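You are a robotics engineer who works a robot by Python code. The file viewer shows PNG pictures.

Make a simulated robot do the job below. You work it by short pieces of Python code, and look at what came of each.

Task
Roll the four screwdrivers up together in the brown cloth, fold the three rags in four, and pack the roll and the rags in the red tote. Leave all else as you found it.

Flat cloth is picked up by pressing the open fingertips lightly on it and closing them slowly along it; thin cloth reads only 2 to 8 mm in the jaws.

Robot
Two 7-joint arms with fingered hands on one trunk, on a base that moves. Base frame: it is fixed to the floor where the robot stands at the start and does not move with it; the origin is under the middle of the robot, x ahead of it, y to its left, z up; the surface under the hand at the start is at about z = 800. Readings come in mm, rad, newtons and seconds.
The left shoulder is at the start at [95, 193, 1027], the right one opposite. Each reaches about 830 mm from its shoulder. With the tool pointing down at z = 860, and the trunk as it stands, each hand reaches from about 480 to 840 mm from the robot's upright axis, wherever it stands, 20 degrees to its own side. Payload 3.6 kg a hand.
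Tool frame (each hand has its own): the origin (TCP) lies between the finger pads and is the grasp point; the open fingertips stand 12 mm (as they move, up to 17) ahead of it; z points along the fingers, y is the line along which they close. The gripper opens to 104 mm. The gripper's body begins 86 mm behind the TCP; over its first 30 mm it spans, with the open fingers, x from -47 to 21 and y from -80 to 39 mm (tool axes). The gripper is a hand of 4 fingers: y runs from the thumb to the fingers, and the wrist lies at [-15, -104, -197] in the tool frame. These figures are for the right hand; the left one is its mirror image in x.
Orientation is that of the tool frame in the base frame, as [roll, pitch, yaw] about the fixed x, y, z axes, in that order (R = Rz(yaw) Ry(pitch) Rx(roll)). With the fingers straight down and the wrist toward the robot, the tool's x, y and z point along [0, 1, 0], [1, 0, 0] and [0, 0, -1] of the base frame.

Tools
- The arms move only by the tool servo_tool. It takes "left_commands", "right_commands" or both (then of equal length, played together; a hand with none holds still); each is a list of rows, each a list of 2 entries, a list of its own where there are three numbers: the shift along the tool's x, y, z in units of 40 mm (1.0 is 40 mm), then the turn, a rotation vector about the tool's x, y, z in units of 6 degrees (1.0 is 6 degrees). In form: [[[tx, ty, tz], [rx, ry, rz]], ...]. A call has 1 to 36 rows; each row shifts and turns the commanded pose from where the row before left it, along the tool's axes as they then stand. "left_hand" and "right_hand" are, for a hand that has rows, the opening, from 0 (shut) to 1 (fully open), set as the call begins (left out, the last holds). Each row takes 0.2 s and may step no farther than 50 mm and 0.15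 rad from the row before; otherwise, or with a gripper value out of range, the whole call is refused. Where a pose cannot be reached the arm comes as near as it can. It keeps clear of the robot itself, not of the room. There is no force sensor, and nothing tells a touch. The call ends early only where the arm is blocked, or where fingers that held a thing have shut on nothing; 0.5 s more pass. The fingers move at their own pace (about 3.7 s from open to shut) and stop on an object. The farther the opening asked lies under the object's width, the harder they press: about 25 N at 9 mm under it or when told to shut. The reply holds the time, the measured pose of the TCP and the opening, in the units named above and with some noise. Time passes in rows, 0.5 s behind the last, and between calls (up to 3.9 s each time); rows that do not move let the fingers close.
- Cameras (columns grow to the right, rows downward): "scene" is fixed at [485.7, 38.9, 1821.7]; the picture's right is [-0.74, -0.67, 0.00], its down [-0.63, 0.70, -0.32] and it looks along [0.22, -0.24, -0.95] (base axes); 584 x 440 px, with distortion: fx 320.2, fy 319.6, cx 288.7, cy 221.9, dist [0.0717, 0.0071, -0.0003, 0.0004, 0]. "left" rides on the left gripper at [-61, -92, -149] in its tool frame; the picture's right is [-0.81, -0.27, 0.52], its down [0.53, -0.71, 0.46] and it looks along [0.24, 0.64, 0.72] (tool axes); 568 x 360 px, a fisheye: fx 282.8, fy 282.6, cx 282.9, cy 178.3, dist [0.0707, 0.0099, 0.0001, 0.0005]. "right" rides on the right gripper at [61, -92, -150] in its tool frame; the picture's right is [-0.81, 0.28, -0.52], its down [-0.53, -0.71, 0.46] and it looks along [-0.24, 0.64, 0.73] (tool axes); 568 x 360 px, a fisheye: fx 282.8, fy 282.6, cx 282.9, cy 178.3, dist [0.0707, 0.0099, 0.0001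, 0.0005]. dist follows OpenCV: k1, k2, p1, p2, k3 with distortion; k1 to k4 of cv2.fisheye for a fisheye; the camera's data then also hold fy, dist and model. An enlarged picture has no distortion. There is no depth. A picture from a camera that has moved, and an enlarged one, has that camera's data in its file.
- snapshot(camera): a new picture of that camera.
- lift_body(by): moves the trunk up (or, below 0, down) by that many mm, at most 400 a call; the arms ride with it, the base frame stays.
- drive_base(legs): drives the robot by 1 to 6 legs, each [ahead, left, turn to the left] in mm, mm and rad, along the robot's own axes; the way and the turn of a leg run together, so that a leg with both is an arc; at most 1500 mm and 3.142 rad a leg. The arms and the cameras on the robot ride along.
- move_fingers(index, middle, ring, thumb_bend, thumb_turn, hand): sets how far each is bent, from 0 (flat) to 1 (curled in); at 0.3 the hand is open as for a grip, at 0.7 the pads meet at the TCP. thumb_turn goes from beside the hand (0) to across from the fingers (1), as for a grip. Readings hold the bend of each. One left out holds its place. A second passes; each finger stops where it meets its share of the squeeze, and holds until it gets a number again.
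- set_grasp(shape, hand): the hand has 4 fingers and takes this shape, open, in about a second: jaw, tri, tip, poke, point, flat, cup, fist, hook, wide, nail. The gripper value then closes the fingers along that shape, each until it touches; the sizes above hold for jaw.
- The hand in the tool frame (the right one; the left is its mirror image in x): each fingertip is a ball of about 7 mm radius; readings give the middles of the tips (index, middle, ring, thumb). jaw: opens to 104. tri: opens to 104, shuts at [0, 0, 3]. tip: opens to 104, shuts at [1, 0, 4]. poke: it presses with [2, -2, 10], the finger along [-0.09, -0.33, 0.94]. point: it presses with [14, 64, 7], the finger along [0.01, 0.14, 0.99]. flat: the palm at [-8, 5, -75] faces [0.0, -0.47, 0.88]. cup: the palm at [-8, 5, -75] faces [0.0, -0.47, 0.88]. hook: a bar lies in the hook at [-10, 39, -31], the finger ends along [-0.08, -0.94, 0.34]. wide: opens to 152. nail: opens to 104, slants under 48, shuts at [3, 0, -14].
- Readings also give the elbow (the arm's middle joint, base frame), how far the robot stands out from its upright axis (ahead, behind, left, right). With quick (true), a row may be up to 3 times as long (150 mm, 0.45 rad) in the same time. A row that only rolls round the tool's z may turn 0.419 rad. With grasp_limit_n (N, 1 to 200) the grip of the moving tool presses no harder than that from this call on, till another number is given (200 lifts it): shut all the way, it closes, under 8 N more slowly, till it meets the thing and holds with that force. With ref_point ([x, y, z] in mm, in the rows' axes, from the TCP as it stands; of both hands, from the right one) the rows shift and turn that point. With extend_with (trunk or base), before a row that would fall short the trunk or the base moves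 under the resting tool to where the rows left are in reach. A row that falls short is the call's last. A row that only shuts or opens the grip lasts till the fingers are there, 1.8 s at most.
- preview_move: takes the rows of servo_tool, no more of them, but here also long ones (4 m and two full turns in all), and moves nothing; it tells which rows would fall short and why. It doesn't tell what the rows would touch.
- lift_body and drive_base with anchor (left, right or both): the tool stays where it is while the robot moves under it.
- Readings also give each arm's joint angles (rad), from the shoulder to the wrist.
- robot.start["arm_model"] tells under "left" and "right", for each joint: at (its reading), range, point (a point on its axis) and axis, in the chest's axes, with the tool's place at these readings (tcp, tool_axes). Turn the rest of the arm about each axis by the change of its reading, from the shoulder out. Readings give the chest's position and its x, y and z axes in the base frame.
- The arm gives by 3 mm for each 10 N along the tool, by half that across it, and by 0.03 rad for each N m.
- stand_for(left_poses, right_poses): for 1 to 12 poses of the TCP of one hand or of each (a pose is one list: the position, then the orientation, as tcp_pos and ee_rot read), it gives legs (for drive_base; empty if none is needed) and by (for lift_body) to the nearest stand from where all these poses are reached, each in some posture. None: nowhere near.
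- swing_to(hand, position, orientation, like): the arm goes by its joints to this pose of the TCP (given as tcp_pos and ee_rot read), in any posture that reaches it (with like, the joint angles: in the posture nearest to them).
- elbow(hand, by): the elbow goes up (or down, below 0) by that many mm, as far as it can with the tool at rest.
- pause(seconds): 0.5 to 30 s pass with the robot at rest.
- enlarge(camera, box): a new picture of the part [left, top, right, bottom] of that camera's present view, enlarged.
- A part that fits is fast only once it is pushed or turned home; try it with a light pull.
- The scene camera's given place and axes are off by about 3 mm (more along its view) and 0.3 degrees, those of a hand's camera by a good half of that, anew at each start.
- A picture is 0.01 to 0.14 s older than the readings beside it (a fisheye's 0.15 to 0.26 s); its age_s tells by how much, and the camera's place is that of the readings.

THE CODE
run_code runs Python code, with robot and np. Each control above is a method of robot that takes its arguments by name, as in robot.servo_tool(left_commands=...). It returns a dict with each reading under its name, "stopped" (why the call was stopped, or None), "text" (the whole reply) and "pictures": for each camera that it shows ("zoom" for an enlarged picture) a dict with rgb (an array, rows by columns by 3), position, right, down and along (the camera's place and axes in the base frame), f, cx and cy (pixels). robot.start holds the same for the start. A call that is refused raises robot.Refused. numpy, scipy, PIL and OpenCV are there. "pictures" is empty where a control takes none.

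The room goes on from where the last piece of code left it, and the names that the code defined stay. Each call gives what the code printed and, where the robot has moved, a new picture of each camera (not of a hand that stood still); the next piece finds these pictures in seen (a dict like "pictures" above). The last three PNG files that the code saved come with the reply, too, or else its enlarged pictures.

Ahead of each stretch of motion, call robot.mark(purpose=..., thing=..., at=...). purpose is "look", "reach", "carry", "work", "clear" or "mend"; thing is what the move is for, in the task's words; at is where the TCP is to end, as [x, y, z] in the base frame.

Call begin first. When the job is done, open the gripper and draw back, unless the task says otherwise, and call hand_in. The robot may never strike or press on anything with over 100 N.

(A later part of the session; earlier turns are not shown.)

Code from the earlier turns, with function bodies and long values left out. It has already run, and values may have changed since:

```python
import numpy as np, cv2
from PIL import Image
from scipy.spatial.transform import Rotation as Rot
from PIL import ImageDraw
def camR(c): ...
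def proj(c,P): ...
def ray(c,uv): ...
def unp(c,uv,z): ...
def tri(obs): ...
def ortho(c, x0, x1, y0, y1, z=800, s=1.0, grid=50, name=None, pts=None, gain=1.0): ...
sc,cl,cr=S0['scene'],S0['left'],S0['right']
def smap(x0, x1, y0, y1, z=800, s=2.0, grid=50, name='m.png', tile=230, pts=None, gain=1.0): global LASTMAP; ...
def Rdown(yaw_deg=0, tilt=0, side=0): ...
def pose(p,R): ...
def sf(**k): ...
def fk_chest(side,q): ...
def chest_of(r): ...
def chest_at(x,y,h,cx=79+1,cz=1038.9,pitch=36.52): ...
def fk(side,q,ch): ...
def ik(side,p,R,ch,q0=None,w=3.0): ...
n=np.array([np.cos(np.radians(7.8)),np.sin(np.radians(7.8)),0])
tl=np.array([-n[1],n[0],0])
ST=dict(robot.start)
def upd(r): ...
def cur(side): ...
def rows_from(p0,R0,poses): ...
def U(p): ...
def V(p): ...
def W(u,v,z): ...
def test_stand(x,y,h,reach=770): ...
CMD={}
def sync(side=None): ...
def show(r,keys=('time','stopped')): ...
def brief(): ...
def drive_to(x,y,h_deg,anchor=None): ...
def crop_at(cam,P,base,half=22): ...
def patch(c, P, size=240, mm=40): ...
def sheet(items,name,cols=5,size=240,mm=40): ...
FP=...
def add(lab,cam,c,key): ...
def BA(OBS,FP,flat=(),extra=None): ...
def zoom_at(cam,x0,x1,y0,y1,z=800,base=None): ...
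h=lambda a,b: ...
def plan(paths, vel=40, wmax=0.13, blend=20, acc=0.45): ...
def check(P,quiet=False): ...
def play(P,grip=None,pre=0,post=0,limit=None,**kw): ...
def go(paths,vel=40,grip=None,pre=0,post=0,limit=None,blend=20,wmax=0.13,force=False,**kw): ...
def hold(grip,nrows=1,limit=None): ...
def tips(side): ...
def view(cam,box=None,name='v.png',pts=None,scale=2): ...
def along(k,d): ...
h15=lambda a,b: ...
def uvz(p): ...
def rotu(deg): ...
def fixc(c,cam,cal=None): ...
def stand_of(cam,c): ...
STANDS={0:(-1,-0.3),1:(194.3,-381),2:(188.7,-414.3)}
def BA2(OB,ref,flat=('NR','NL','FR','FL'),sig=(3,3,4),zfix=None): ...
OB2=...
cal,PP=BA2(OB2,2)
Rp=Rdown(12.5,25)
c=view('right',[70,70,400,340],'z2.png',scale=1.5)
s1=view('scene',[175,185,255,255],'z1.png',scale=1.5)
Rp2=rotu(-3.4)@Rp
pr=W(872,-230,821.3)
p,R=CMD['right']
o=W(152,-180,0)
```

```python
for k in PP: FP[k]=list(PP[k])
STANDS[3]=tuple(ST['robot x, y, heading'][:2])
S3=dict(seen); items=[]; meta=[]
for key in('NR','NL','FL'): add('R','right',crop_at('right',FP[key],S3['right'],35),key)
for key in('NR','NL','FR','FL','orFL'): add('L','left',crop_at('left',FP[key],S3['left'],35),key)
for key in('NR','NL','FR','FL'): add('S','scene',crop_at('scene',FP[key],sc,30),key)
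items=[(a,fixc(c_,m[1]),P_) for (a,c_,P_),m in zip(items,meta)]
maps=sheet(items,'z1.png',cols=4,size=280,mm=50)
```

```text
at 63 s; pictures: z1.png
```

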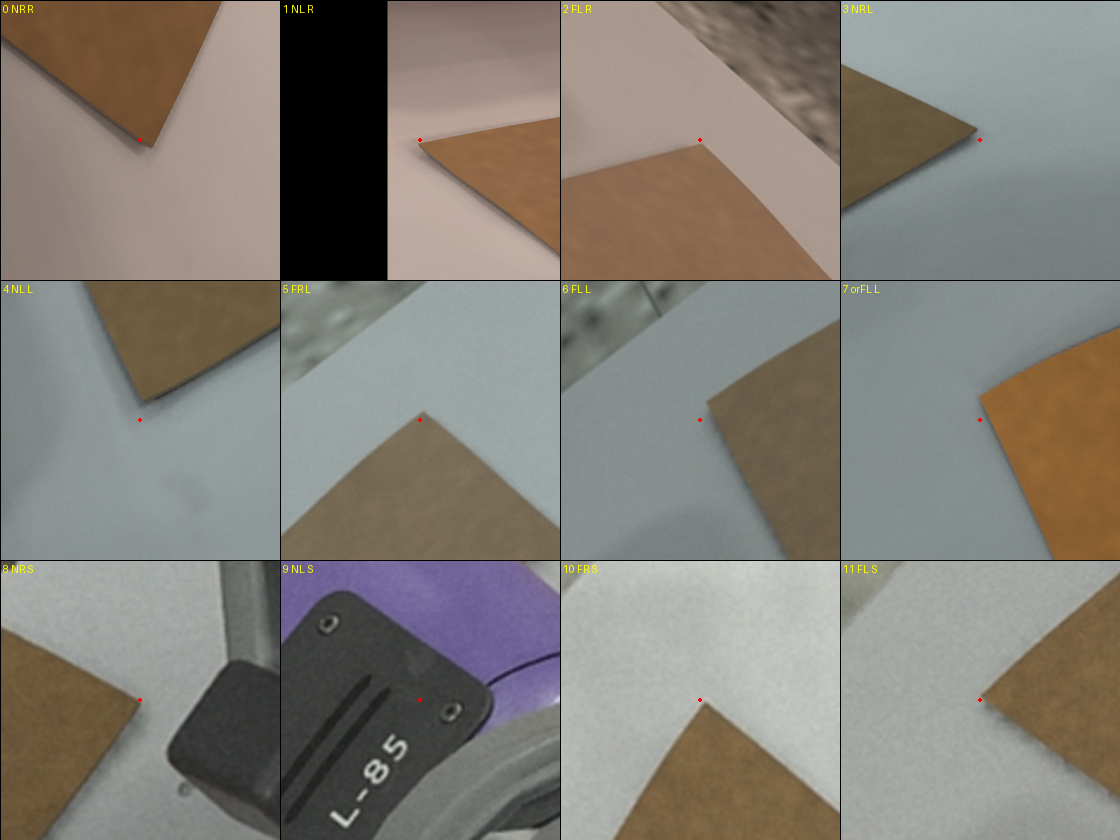

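```python
clicks={0:(153,147),1:(419,144),2:(703,143),3:(977,129),4:(144,401),5:(423,411),6:(706,402),7:(979,396),8:(141,700),10:(706,702),11:(981,698)}
OB2+=[(meta[i][0],meta[i][1],meta[i][2],maps[i](*uv),None if meta[i][1]=='scene' else 3) for i,uv in clicks.items()]
cal,PP=BA2(OB2,3); CAL=cal
print({k:uvz(PP[k]).tolist() for k in('NL','NR','FL','FR')})
def drawgrid(I,u0,u1,v0,v1,s,grid,pts=None):
    D=ImageDraw.Draw(I,'RGBA')
    if grid:
        for x in range(int(np.ceil(u0/grid))*grid,int(u1)+1,grid):
            b=(u1-x)*s; D.line([(0,b),(I.width,b)],fill=(0,255,255,50)); D.text((2,b-11),str(x),fill=(255,255,0,255))
        for y in range(int(np.ceil(v0/grid))*grid,int(v1)+1,grid):
            a=(v1-y)*s; D.line([(a,0),(a,I.height)],fill=(0,255,255,50)); D.text((a+2,2),str(y),fill=(255,255,0,255))
    if pts is not None:
        for p in pts:
            a=(v1-p[1])*s; b=(u1-p[0])*s; D.ellipse([a-3,b-3,a+3,b+3],outline=(255,0,0,255))
def tmap(u0,u1,v0,v1,z=802,s=2.0,grid=50,name='m1.png',tile=200,pts=None,gain=1.0,cam=None):
    # top view in table axes: up = +u (away from the robot), left = +v
    us=np.arange(u1,u0,-1/s); vs=np.arange(v1,v0,-1/s); Vv,Uu=np.meshgrid(vs,us)
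    Pw=Uu[...,None]*n+Vv[...,None]*tl+np.array([0,0,z]); out=np.zeros(Uu.shape+(3,),np.uint8)
    if cam is not None:
        uv=proj(cam,Pw).astype(np.float32); out=cv2.remap(cam['rgb'],uv[...,0],uv[...,1],cv2.INTER_CUBIC)
    else:
        base=fixc(sc,'scene')
        for I_ in np.array_split(np.arange(len(us)),int(np.ceil((u1-u0)/tile))):
            for J_ in np.array_split(np.arange(len(vs)),int(np.ceil((v1-v0)/tile))):
                sl=np.ix_(I_,J_); q=proj(base,Pw[sl][::8,::8]).reshape(-1,2)
                b=[int(max(0,q[:,0].min()-5)),int(max(0,q[:,1].min()-5)),int(min(584,q[:,0].max()+6)),int(min(440,q[:,1].max()+6))]
                try: c=fixc(robot.enlarge(camera='scene',box=b)['pictures']['zoom'],'scene')
                except Exception as e: continue
                uv=proj(c,Pw[sl]).astype(np.float32); out[sl]=cv2.remap(c['rgb'],uv[...,0],uv[...,1],cv2.INTER_CUBIC)
    if gain!=1: out=np.clip(out.astype(float)*gain,0,255).astype(np.uint8)
    global LASTMAP; LASTMAP=dict(rgb=out.copy(),u1=u1,v1=v1,s=s)
    I=Image.fromarray(out); drawgrid(I,u0,u1,v0,v1,s,grid,pts)
    if name: I.save(name)
    return I
tmap(730,1130,-370,50,802,2.2,50,'m1.png',cam=fixc(robot.enlarge(camera='left',box=[270,20,530,240])['pictures']['zoom'],'left'))
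tmap(730,1130,-370,50,802,2.2,50,'m2.png')
```

```text
rms 0.529 flat z 802.5 +- 1.8 {0: array([-3.1,  0.3, -0.5]), 1: array([-2.1, -0.9, -1.1]), 2: array([ 2.2, -1.7,  0.6])}
{'FL': [1100.8, 101.7, 802.2], 'FR': [1134.9, -172.0, 802.1], 'NL': [776.9, 65.4, 802.8], 'NR': [811.3, -207.7, 802.8], 'bFL': [1149.2, -292.2, 805.2], 'bFR': [1138.0, -534.2, 807.5], 'bNR': [942.9, -519.0, 818.3], 'bt': [826.6, -304.1, 801.3], 'btn': [958.8, -358.2, 810.0], 'gt': [1032.4, -599.9, 804.5], 'orFL': [669.7, 69.5, 801.2], 'orR': [512.1, -114.6, 805.7], 'puNL': [493.4, -202.5, 805.6], 'puR': [590.9, -377.5, 831.1], 'rc': [1137.6, -396.5, 817.5], 'rt': [1123.6, -295.1, 818.2], 'yt': [1065.5, -559.5, 818.3]}
[[ 0.   0.3 -5.4 -6.7  3.6  0.3]
 [-0.2  0.  -0.8  0.4  1.   2.5]
 [ 1.7 -1.9 -3.  -0.1  1.7  1.3]]
{'NL': [778.6, -40.6, 802.8], 'NR': [775.6, -315.9, 802.8], 'FL': [1104.4, -48.7, 802.2], 'FR': [1101.0, -324.4, 802.1]}
at 63 s; pictures: m1.png, m2.png
```

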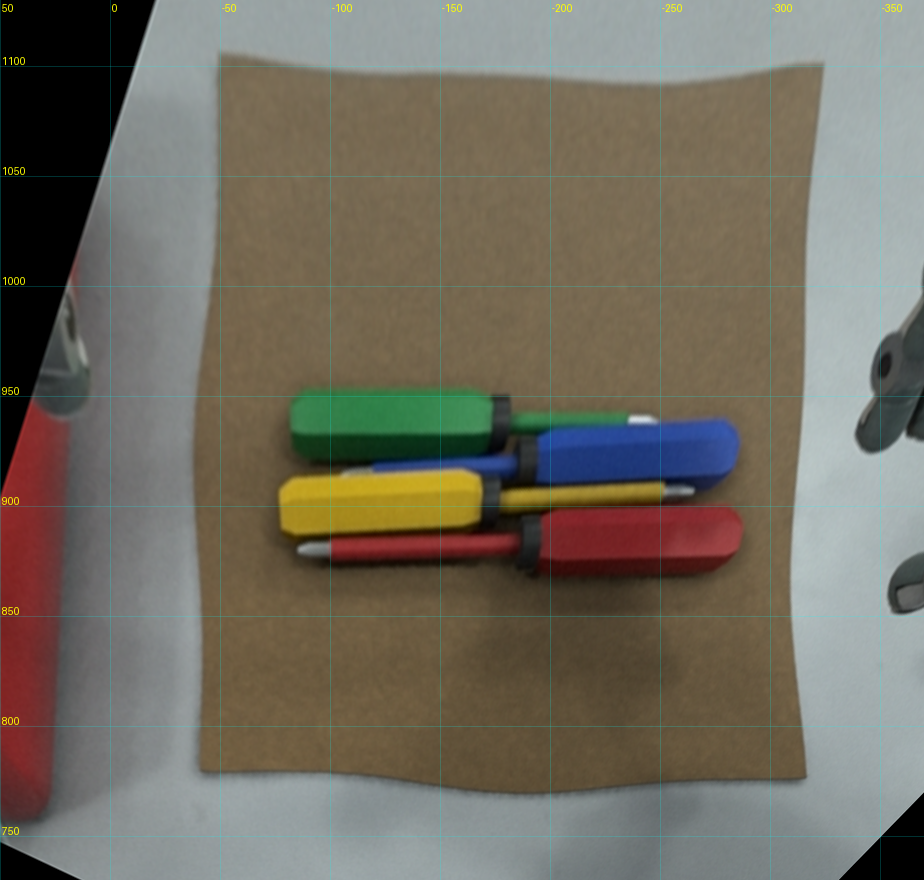

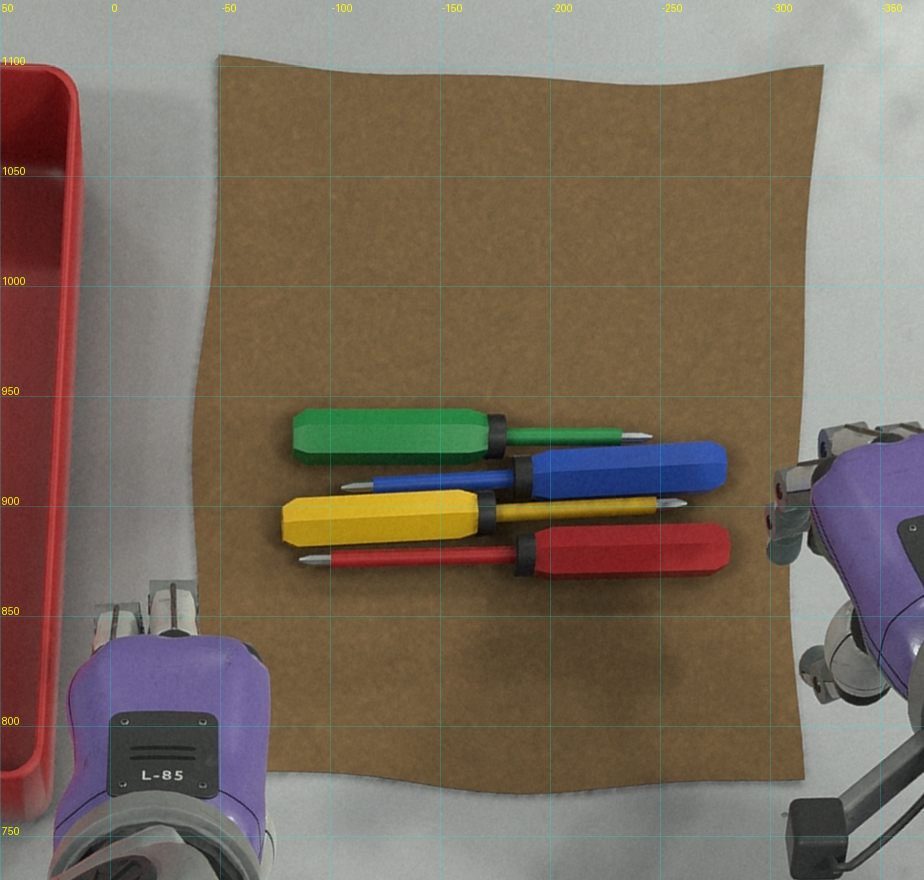

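```python
R0_=Rdown(7.8,0); vL,vR=-88,-270
pL,RL=CMD['left']; pR,RR=CMD['right']
P=plan({'left':[(W(790,-75,890),R0_),(W(808,vL,835),R0_),(W(808,vL,813),R0_)],'right':[(W(808,-282,872),R0_),(W(806,vR,835),R0_),(W(806,vR,813),R0_)]},vel=[30,18,7],blend=15); check(P)
r=play(P,grip={'left':0.30,'right':0.30}); brief(); print(ST['left_fingertips'],ST['right_fingertips'])
view('left',[170,100,470,360],'z1.png',scale=1.2); view('right',[100,100,400,360],'z2.png',scale=1.2)
```

```text
13 rows: every row is in reach
left p [812.7  23.  813.2] uv 808.3 -87.5 err [0.2 0.5 0.2] rot 0.26 gap 31.0 q [2.049, 0.557, -1.393, 1.576, 0.885, -1.326, 1.052] el [502.0, 225.0, 988.0]
right p [ 835.1 -157.8  813.1] uv 806.0 -269.7 err [-0.1  0.3  0.1] rot 0.19 gap 31.9 q [1.669, 0.379, -0.81, 1.58, 0.536, -1.585, 0.731] el [568.0, -393.0, 892.0]
t 66.4 base [173.3, -151.5, 0.127] chest [252.3, -142.1, 1039.4]
[[-6.4, 22.9, 4.0], [11.1, 22.2, 4.1], [27.1, 23.3, 0.1], [-0.4, -22.8, 3.3]] [[5.7, 22.4, 3.9], [-11.3, 22.9, 4.1], [-26.4, 23.1, 0.5], [-0.4, -24.0, 3.5]]
at 66 s; pictures: scene, right, left, z1.png, z2.png
```

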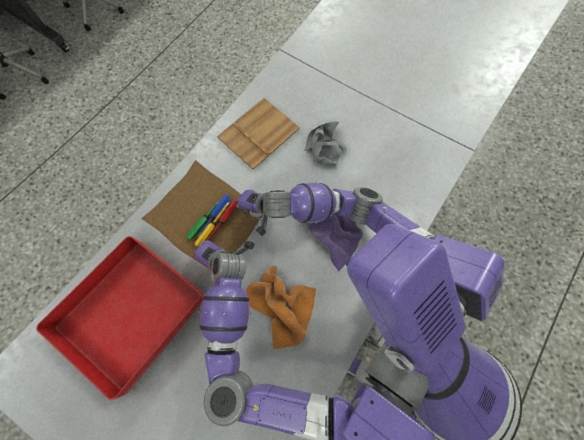

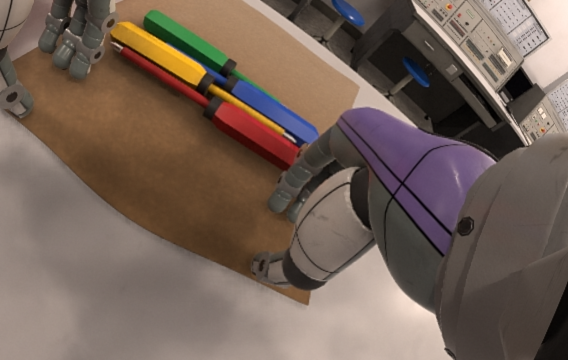

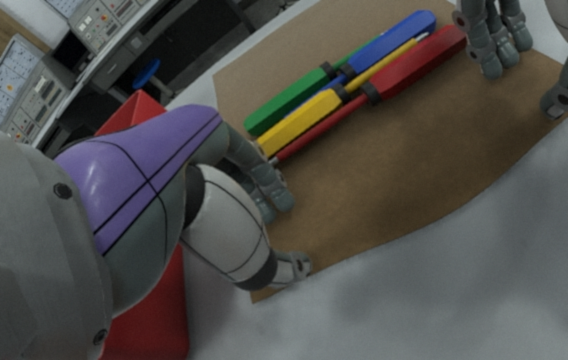

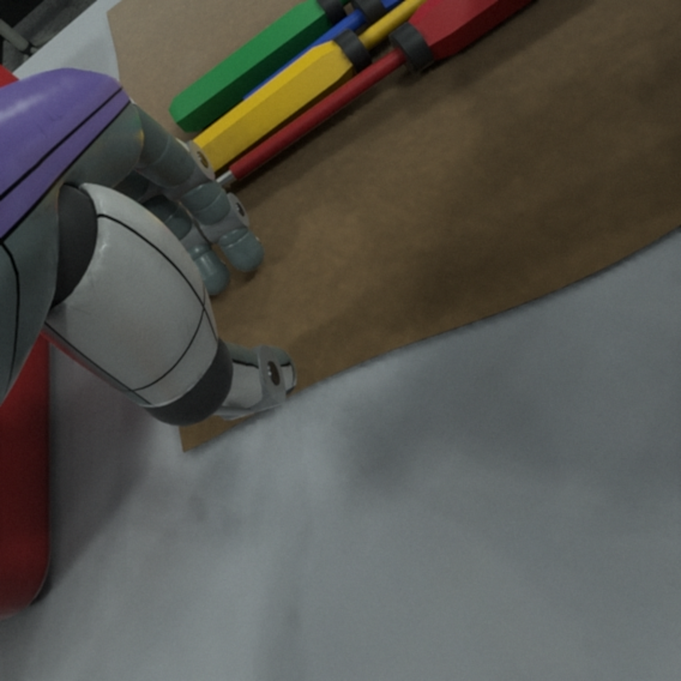

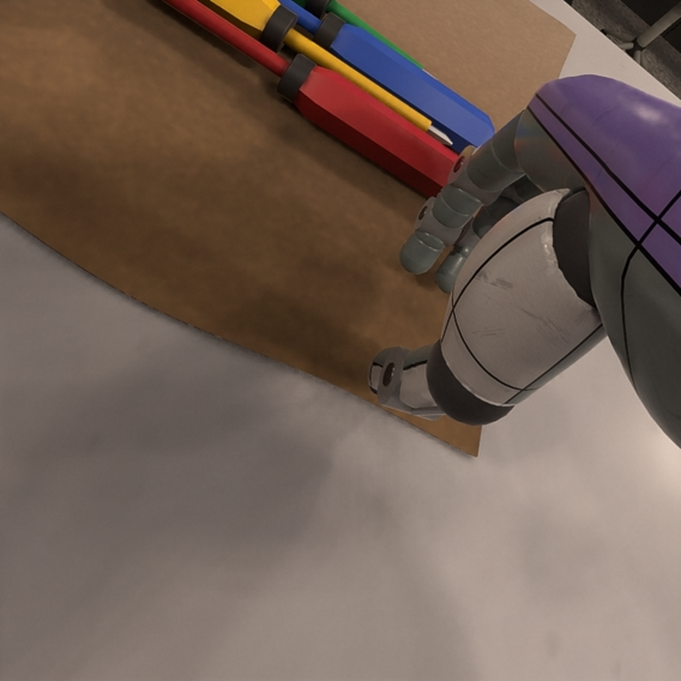

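```python
r=upd(robot.elbow(hand='right',by=95)); print(r['stopped']); brief()
P={s:[(CMD[s][0]+[0,0,-dz],CMD[s][1]) for dz in(2,3.5)] for s in('left','right')}
r=play(P); brief(); print(ST['left_fingertips'],ST['right_fingertips'])
```

```text
None
left p [812.5  22.7 812.8] uv 808.1 -87.8 err [ 0.   0.2 -0.2] rot 0.26 gap 31.0 q [2.044, 0.557, -1.395, 1.573, 0.881, -1.321, 1.052] el [501.0, 225.0, 989.0]
right p [ 835.5 -157.6  813.1] uv 806.4 -269.5 err [0.3 0.5 0.1] rot 0.19 gap 31.9 q [2.047, 0.552, -1.403, 1.574, 0.883, -1.307, 1.045] el [585.0, -434.0, 990.0]
t 67.7 base [173.3, -151.5, 0.127] chest [251.8, -142.2, 1041.4]
left p [812.5  22.6 812.5] uv 808.0 -87.9 err [0.  0.1 3. ] rot 0.18 gap 31.6 q [2.04, 0.555, -1.395, 1.573, 0.88, -1.319, 1.052] el [501.0, 225.0, 987.9]
right p [ 835.3 -157.6  812.6] uv 806.2 -269.5 err [0.1 0.5 3.1] rot 0.15 gap 32.2 q [2.044, 0.552, -1.4, 1.573, 0.881, -1.306, 1.042] el [585.0, -434.0, 989.0]
t 68.4 base [173.3, -151.5, 0.127] chest [251.2, -142.2, 1041.5]
[[-6.4, 22.9, 4.0], [11.1, 22.2, 4.1], [27.1, 23.3, 0.1], [-0.4, -22.8, 3.3]] [[5.7, 22.4, 3.9], [-11.3, 22.9, 4.1], [-26.4, 23.1, 0.5], [0.3, -23.3, 3.1]]
at 68 s; pictures: scene
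```

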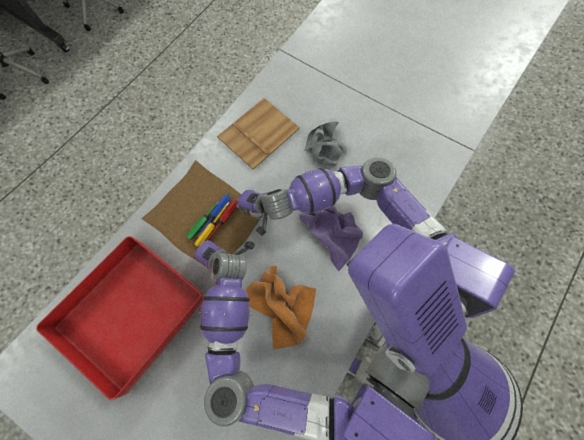

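```python
ZT=812.7
robot.mark(purpose='work',thing='brown cloth',at=list(W(818,vR,811)))
P={s:[(np.r_[(CMD[s][0]+n*du)[:2],811.0],CMD[s][1]) for du in(1,3,5,7,9,11,12,12)] for s in('left','right')}
r=play(P,grip={'left':0,'right':0},limit=25); brief(); print(ST['left_fingertips'],ST['right_fingertips'])
view('left',[170,100,470,360],'z1.png',scale=1.2); view('right',[100,100,400,360],'z2.png',scale=1.2)
```

```text
left p [824.3  23.3 814.4] uv 819.8 -88.8 err [-0.1 -0.8  3.4] rot 0.35 gap 0.0 q [2.044, 0.532, -1.388, 1.517, 0.883, -1.3, 1.023] el [505.0, 219.0, 989.0]
right p [ 846.9 -156.5  812.7] uv 817.8 -270.0 err [-0.2 -0.   1.7] rot 0.15 gap 0.0 q [2.046, 0.527, -1.395, 1.511, 0.888, -1.288, 1.009] el [588.0, -427.0, 989.0]
t 70.5 base [173.3, -151.5, 0.127] chest [251.3, -142.2, 1041.4]
[[-5.6, 6.3, 5.4], [10.6, 3.6, 4.0], [26.5, -0.5, 0.5], [0.6, -7.7, 4.4]] [[7.1, 0.6, 4.4], [-11.3, -0.2, 3.9], [-27.3, -0.1, 0.4], [-1.5, -4.1, 3.2]]
at 71 s; pictures: scene, right, left, z1.png, z2.png
```

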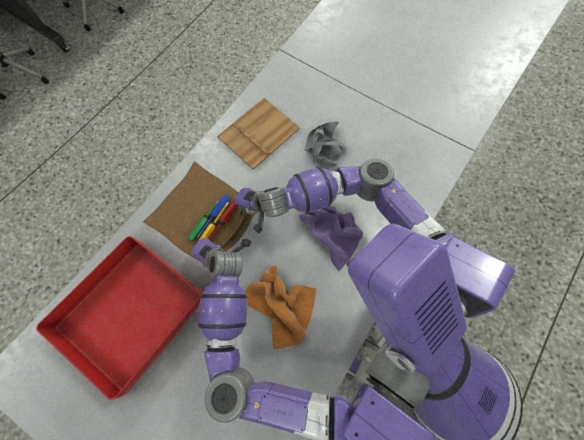

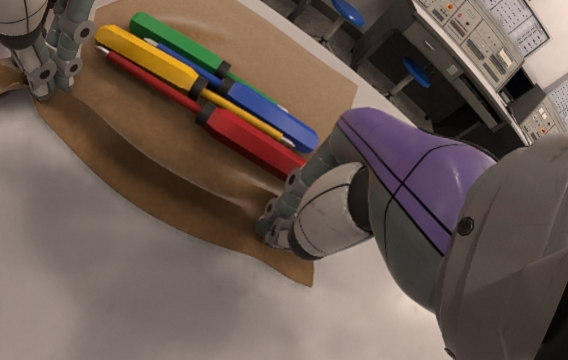

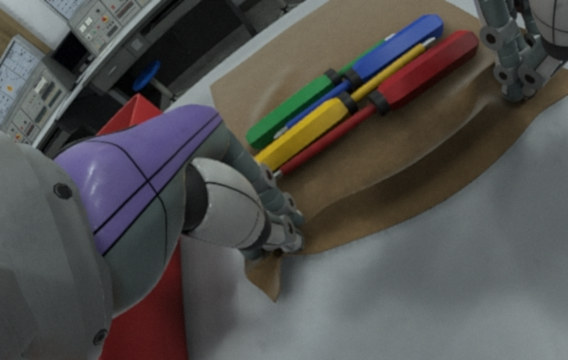

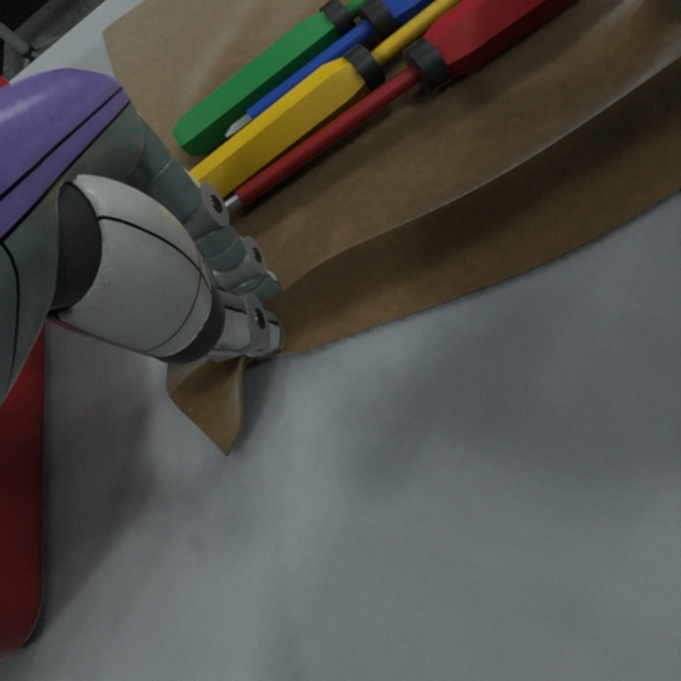

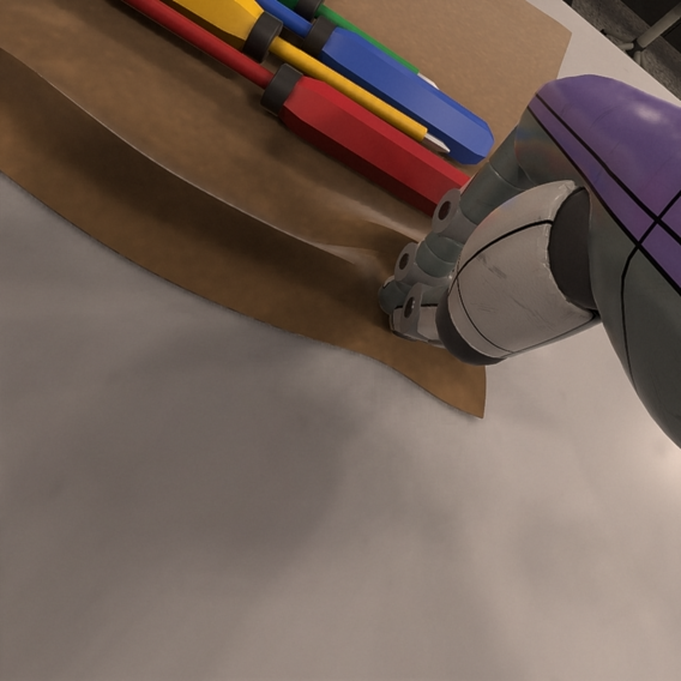

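```python
view('left',[450,20,568,138],'z1.png',scale=1.5); view('right',[0,15,118,133],'z2.png',scale=1.5); view('scene',[185,185,280,280],'z3.png',scale=2)
print(ST['left_bend'],ST['right_bend'])
```

```text
[0.66, 0.71, 0.72, 0.7, 1.0] [0.71, 0.72, 0.72, 0.7, 1.0]
at 71 s; pictures: z1.png, z2.png, z3.png
```

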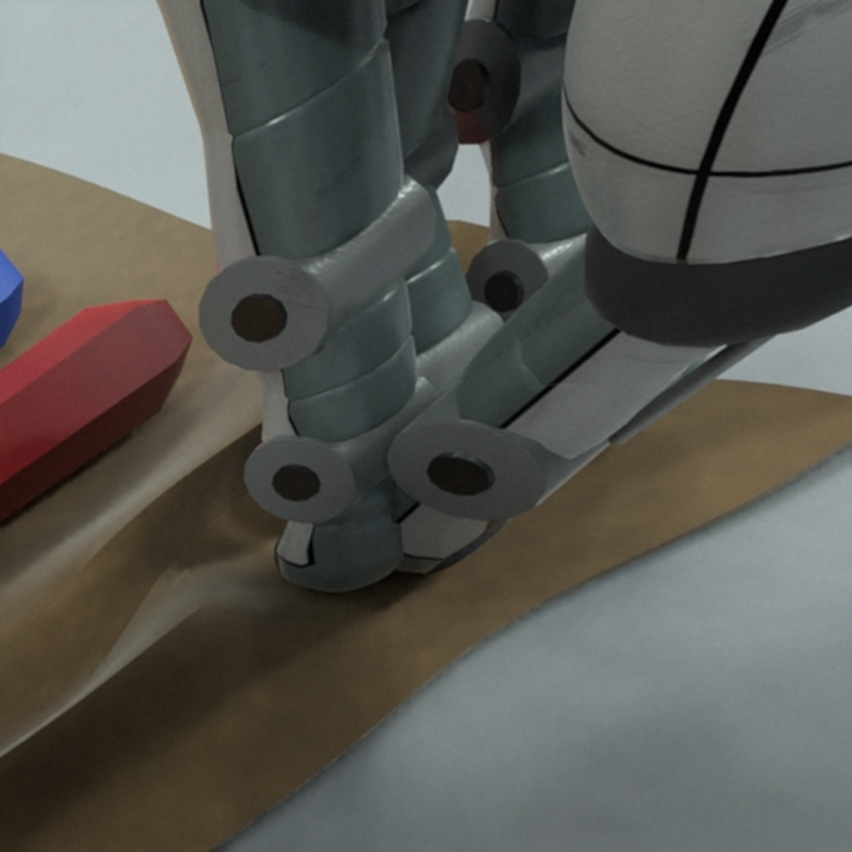

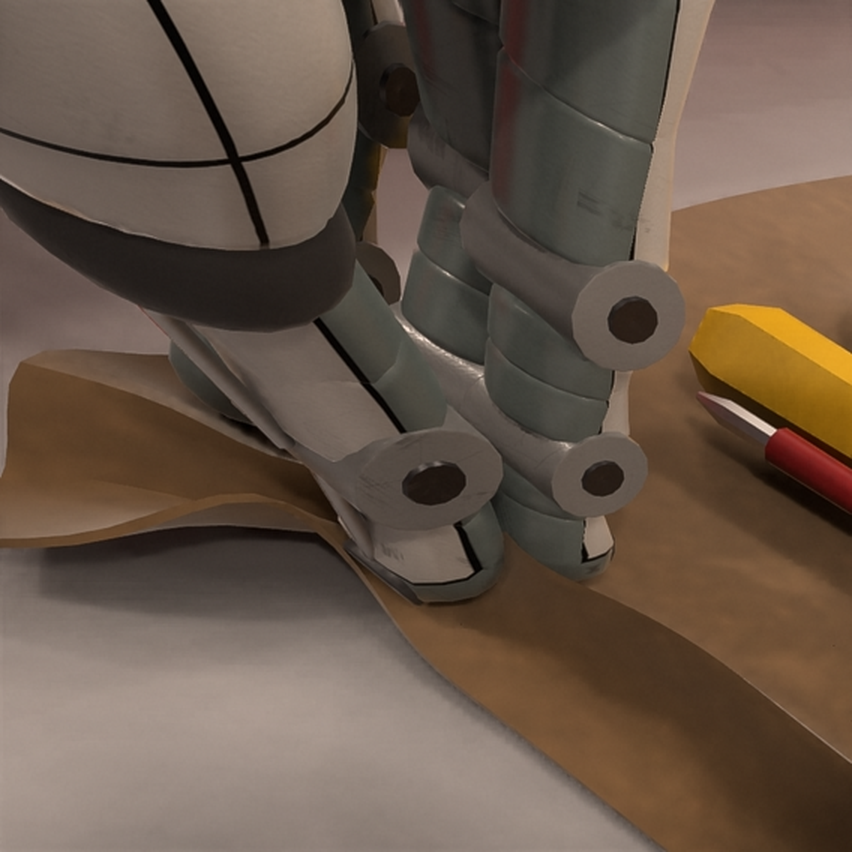

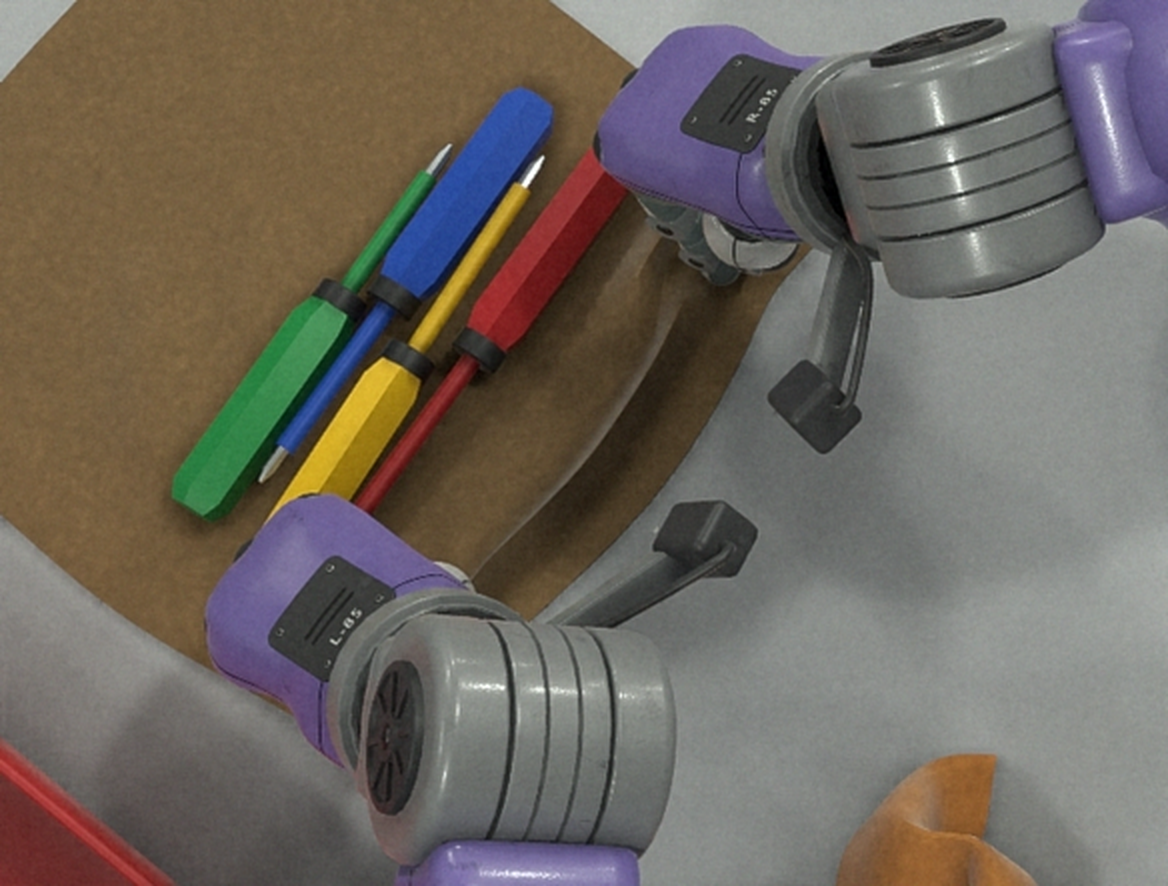

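```python
robot.mark(purpose='mend',thing='brown cloth',at=list(W(820,vR,811)))
p,R=CMD['right']; pl,Rl=CMD['left']
P={'right':[(p+[0,0,dz],R) for dz in(4,11,17,20,20,20,20)],'left':[(pl+[0,0,dz],Rl) for dz in(1,2,3,4,4,4,4)]}
r=play(P,grip={'right':0.43}); brief(); print(ST['left_fingertips'],ST['right_fingertips'])
view('left',[418,5,568,155],'z1.png',scale=1.3); view('right',[0,15,118,133],'z2.png',scale=1.2); view('right',[100,100,400,360],'z3.png',scale=1.2)
```

```text
left p [824.6  24.  815.2] uv 820.2 -88.1 err [ 0.2 -0.1  0.2] rot 0.11 gap 0.0 q [2.046, 0.532, -1.386, 1.513, 0.887, -1.304, 1.019] el [505.0, 219.0, 990.0]
right p [ 847.1 -156.2  831.2] uv 818.1 -269.7 err [0.  0.3 0.2] rot 0.19 gap 44.1 q [2.072, 0.525, -1.374, 1.515, 0.911, -1.321, 0.993] el [589.0, -427.0, 997.0]
t 72.5 base [173.3, -151.5, 0.127] chest [251.8, -142.2, 1041.3]
[[-7.3, 6.6, 5.1], [11.1, 1.9, 5.2], [26.5, -0.5, 0.5], [-1.5, -4.9, 3.8]] [[5.3, 28.8, 3.9], [-11.4, 29.1, 3.9], [-26.9, 30.7, -0.1], [-0.7, -29.5, 3.3]]
at 73 s; pictures: scene, right, z1.png, z2.png, z3.png
```

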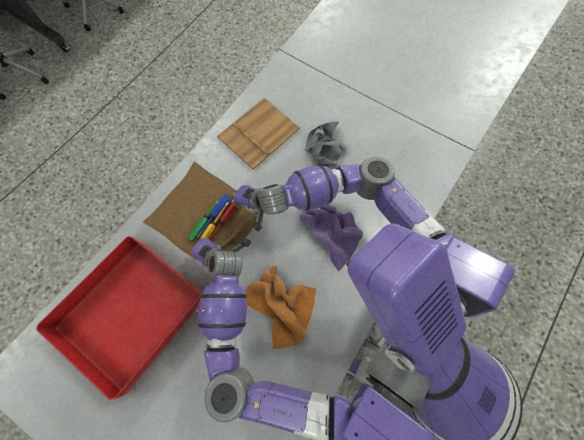

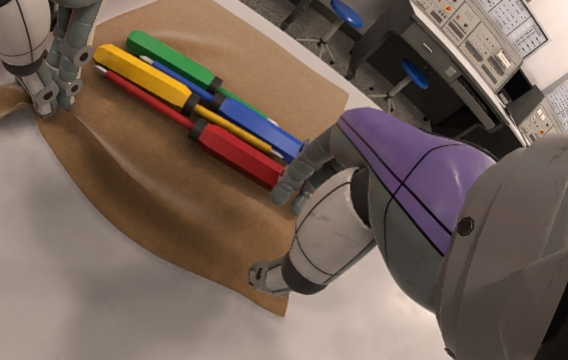

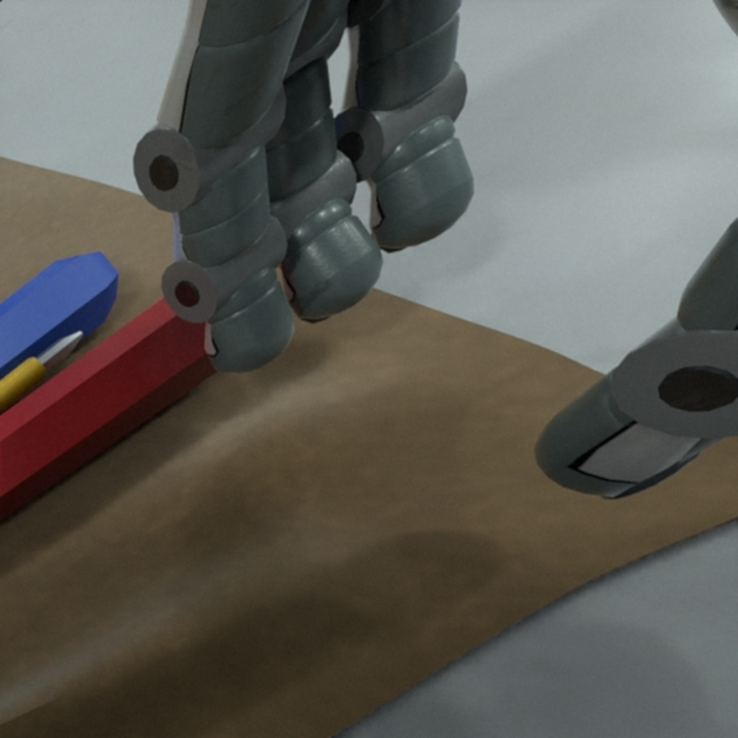

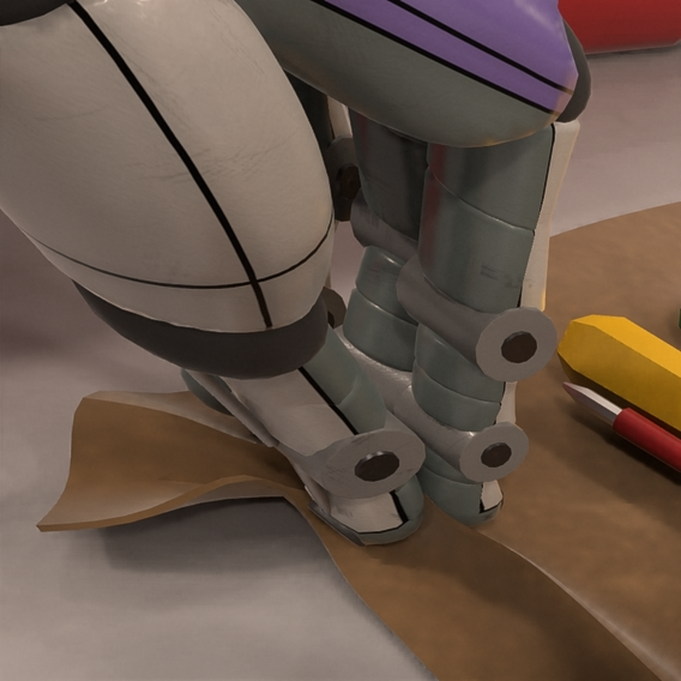

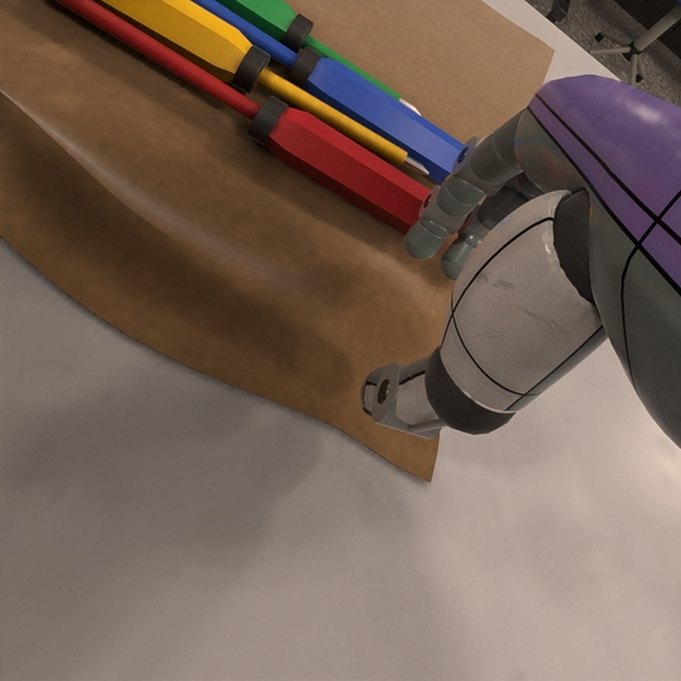

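```python
def rerr(s): 
    p,R=cur(s); return (np.degrees(Rot.from_matrix(CMD[s][1].T@R).as_rotvec()).round(2).tolist(), (p-CMD[s][0]).round(1).tolist())
c=view('right',[100,100,400,360],None)
h12=lambda a,b:((a+0.5)/1.2-0.5,(b+0.5)/1.2-0.5)
for uv in[(431,482),(340,430),(240,390),(100,320),(400,225)]: print(uvz(unp(c,h12(*uv),802)))
print('free',rerr('right'),rerr('left'))
Rt=Rdown(7.8,-1.0)
r=go({'right':[(W(817,vR,814),Rt),(W(817,vR,809.5),Rt)]},vel=[8,3],blend=0); print('pressed',rerr('right')); print(ST['right_fingertips'])
view('left',[418,5,568,155],'z1.png',scale=1.3);
```

```text
[ 778.4 -309.1  802. ]
[ 780.1 -269.   802. ]
[ 777.1 -231.6  802. ]
[ 776.9 -183.7  802. ]
[ 872.1 -259.7  802. ]
free ([-0.09, -0.11, -0.12], [0.0, 0.3, 0.2]) ([-0.02, -0.0, 0.11], [0.2, -0.1, 0.2])
4 rows: every row is in reach
pressed ([-0.22, -0.17, -0.17], [-0.1, 0.4, 3.1])
[[5.3, 28.8, 3.9], [-10.5, 30.2, 3.5], [-26.9, 30.7, -0.1], [-0.7, -29.5, 3.3]]
at 74 s; pictures: scene, right, z1.png
```

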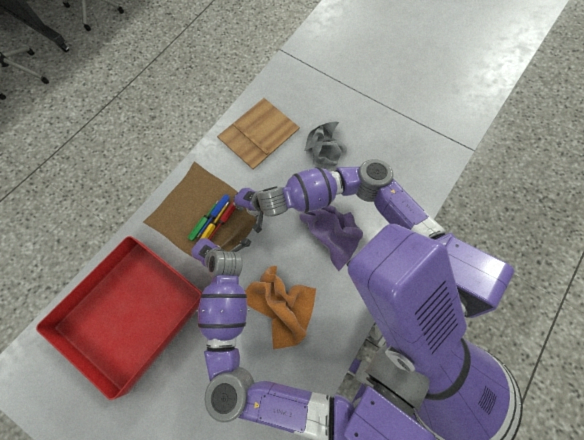

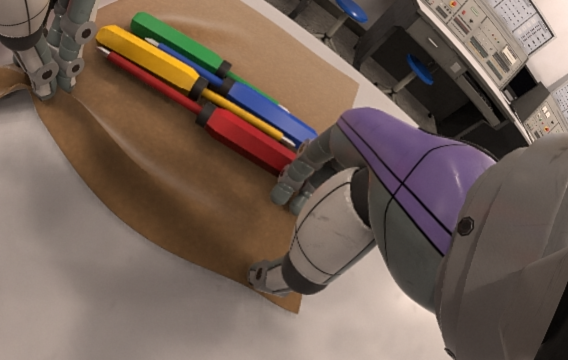

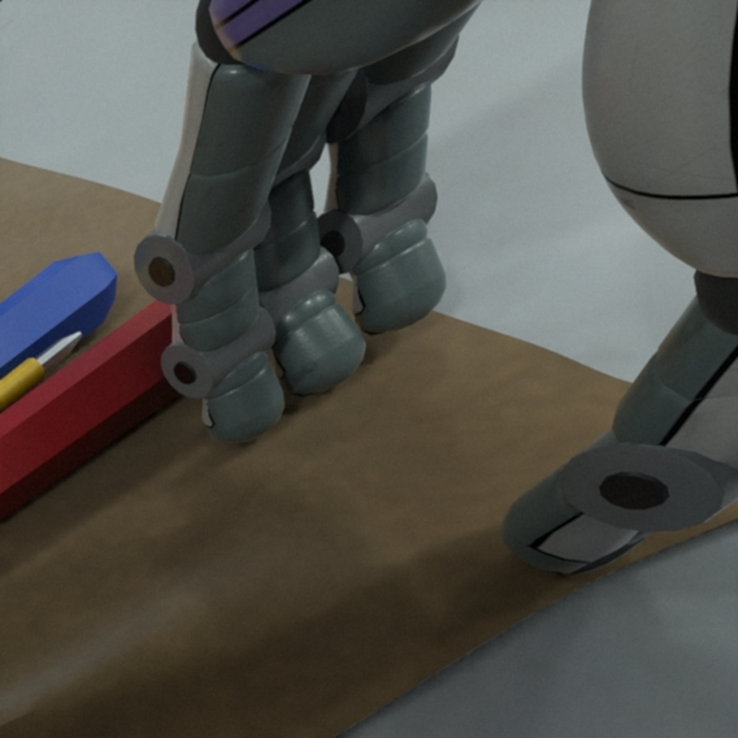

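```python
p,R=CMD['right']
P={'right':[(p+n*du+[0,0,dz],R) for du,dz in((0.5,0),(1.5,0),(3,0),(5,0),(7,0.3),(8,0.6),(9,1),(9,1.5),(9,2),(9,2))]}
r=play(P,grip={'right':0},limit=25); print(rerr('right')); print(ST['right_fingertips'],ST['right_bend'],ST['right_finger_gap'])
view('left',[418,5,568,155],'z1.png',scale=1.3);
```

```text
([-0.11, -0.12, -0.17], [-0.4, 0.5, 2.0])
[[7.2, 4.5, 4.8], [-13.0, 1.4, 4.3], [-26.7, -0.1, 0.4], [-1.0, -5.9, 3.8]] [0.67, 0.71, 0.72, 0.7, 1.0] 0.0
at 78 s; pictures: scene, right, z1.png
```

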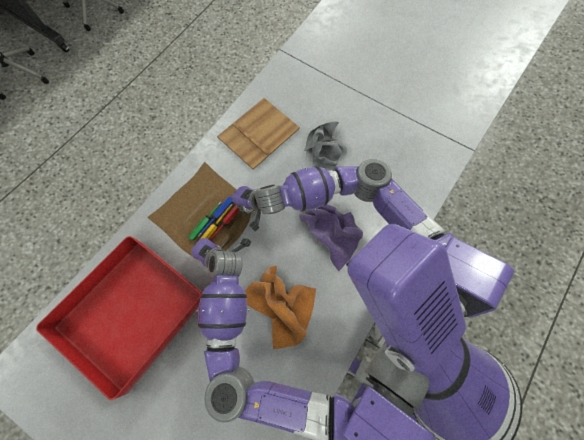

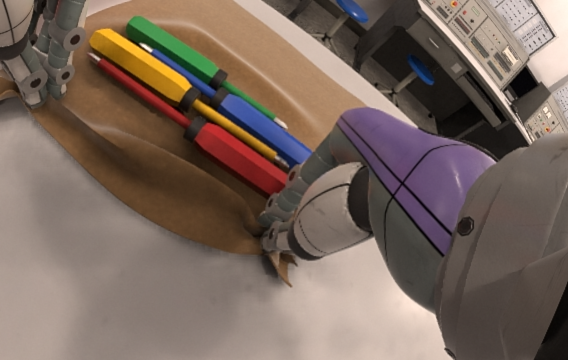

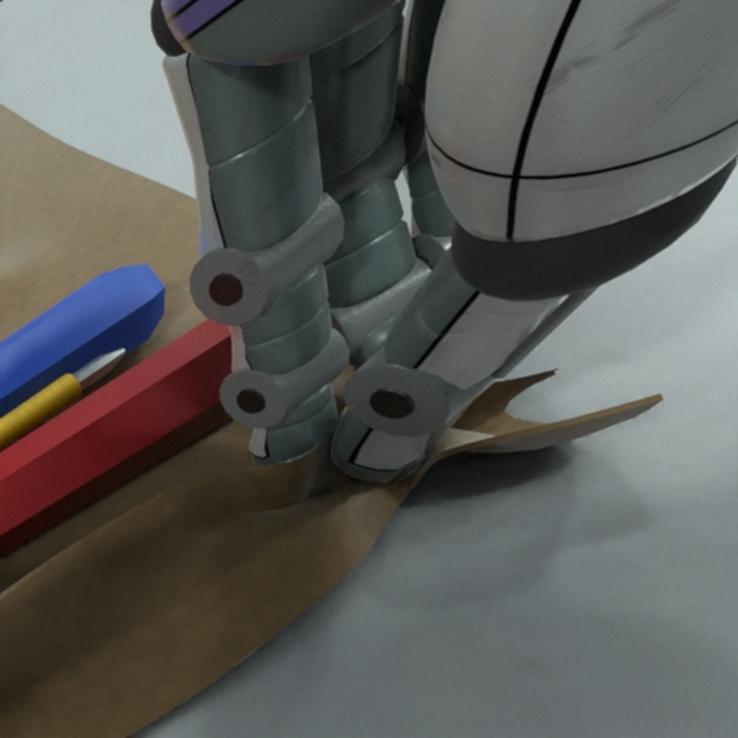

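```python
robot.mark(purpose='work',thing='brown cloth',at=list(W(930,vR,845)))
R5=Rdown(7.8,3)
r=go({'left':[(W(826,vL,835),R5),(W(842,vL,858),R5)],'right':[(W(826,vR,835),R5),(W(838,vR,858),R5)]},vel=10,blend=10); brief(); print(ST['left_bend'],ST['right_bend'])
tmap(750,1130,-370,30,808,2.2,50,'m1.png')
```

```text
6 rows: every row is in reach
left p [846.3  27.  857.7] uv 842.1 -88.1 err [ 0.1 -0.1 -0.3] rot 0.25 gap 0.0 q [2.105, 0.503, -1.346, 1.45, 0.897, -1.318, 0.962] el [512.0, 211.0, 1006.0]
right p [ 867.2 -153.6  857.8] uv 838.3 -269.9 err [ 0.3  0.2 -0.2] rot 0.26 gap 0.0 q [2.115, 0.499, -1.361, 1.456, 0.909, -1.307, 0.958] el [592.0, -419.0, 1008.0]
t 79.8 base [173.3, -151.5, 0.127] chest [252.2, -142.1, 1040.2]
[0.66, 0.71, 0.72, 0.7, 1.0] [0.67, 0.71, 0.72, 0.7, 1.0]
at 80 s; pictures: scene, right, left, m1.png
```

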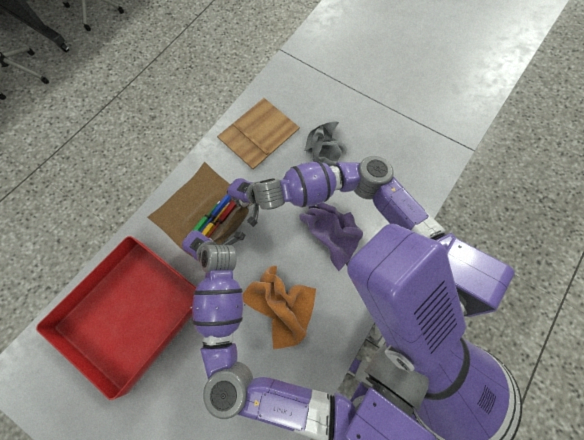

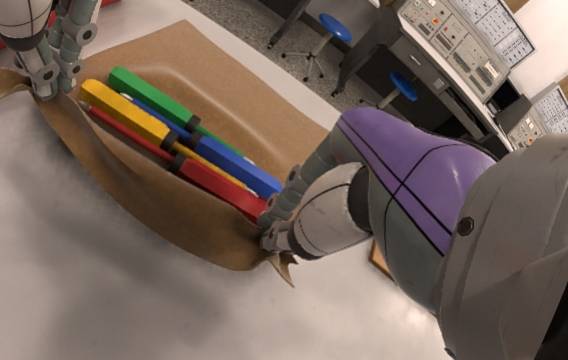

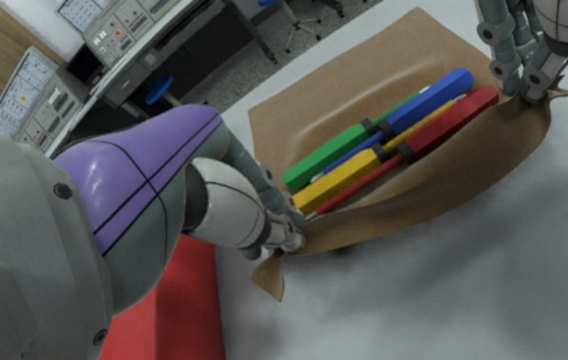

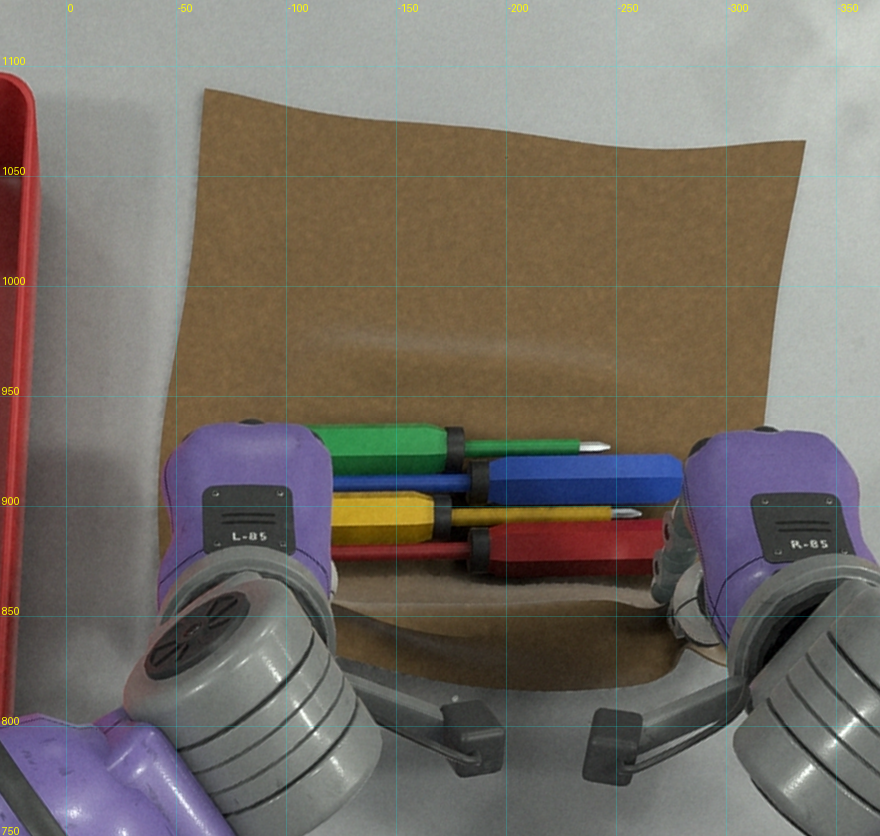

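```python
def both(lst):
    return {'left':[(W(u+duL,vL,z),Rdown(7.8,t)) for u,z,t in lst],'right':[(W(u+duR,vR,z),Rdown(7.8,t)) for u,z,t in lst]}
duL,duR=0,-2
r=go(both([(866,880,3),(895,886,3),(922,878,3)]),vel=10,blend=12); brief(); print(ST['left_bend'],ST['right_bend'])
tmap(750,1130,-370,30,808,2.2,50,'m1.png')
view('left',[230,20,568,330],'z1.png',scale=1.3); view('right',[0,20,338,330],'z2.png',scale=1.3)
```

```text
10 rows: every row is in reach
left p [925.3  37.8 877.6] uv 921.9 -88.1 err [-0.1 -0.1 -0.4] rot 0.25 gap 0.0 q [2.173, 0.26, -1.312, 0.88, 0.976, -1.171, 0.656] el [544.0, 142.0, 1026.0]
right p [ 947.6 -142.9  877.6] uv 919.4 -270.2 err [-0.5 -0.3 -0.4] rot 0.3 gap 0.0 q [2.173, 0.248, -1.309, 0.873, 0.981, -1.168, 0.639] el [605.0, -341.0, 1026.0]
t 82.4 base [173.3, -151.5, 0.127] chest [252.1, -142.1, 1040.9]
[0.66, 0.71, 0.72, 0.7, 1.0] [0.67, 0.71, 0.72, 0.7, 1.0]
at 83 s; pictures: scene, right, left, m1.png, z1.png, z2.png
```

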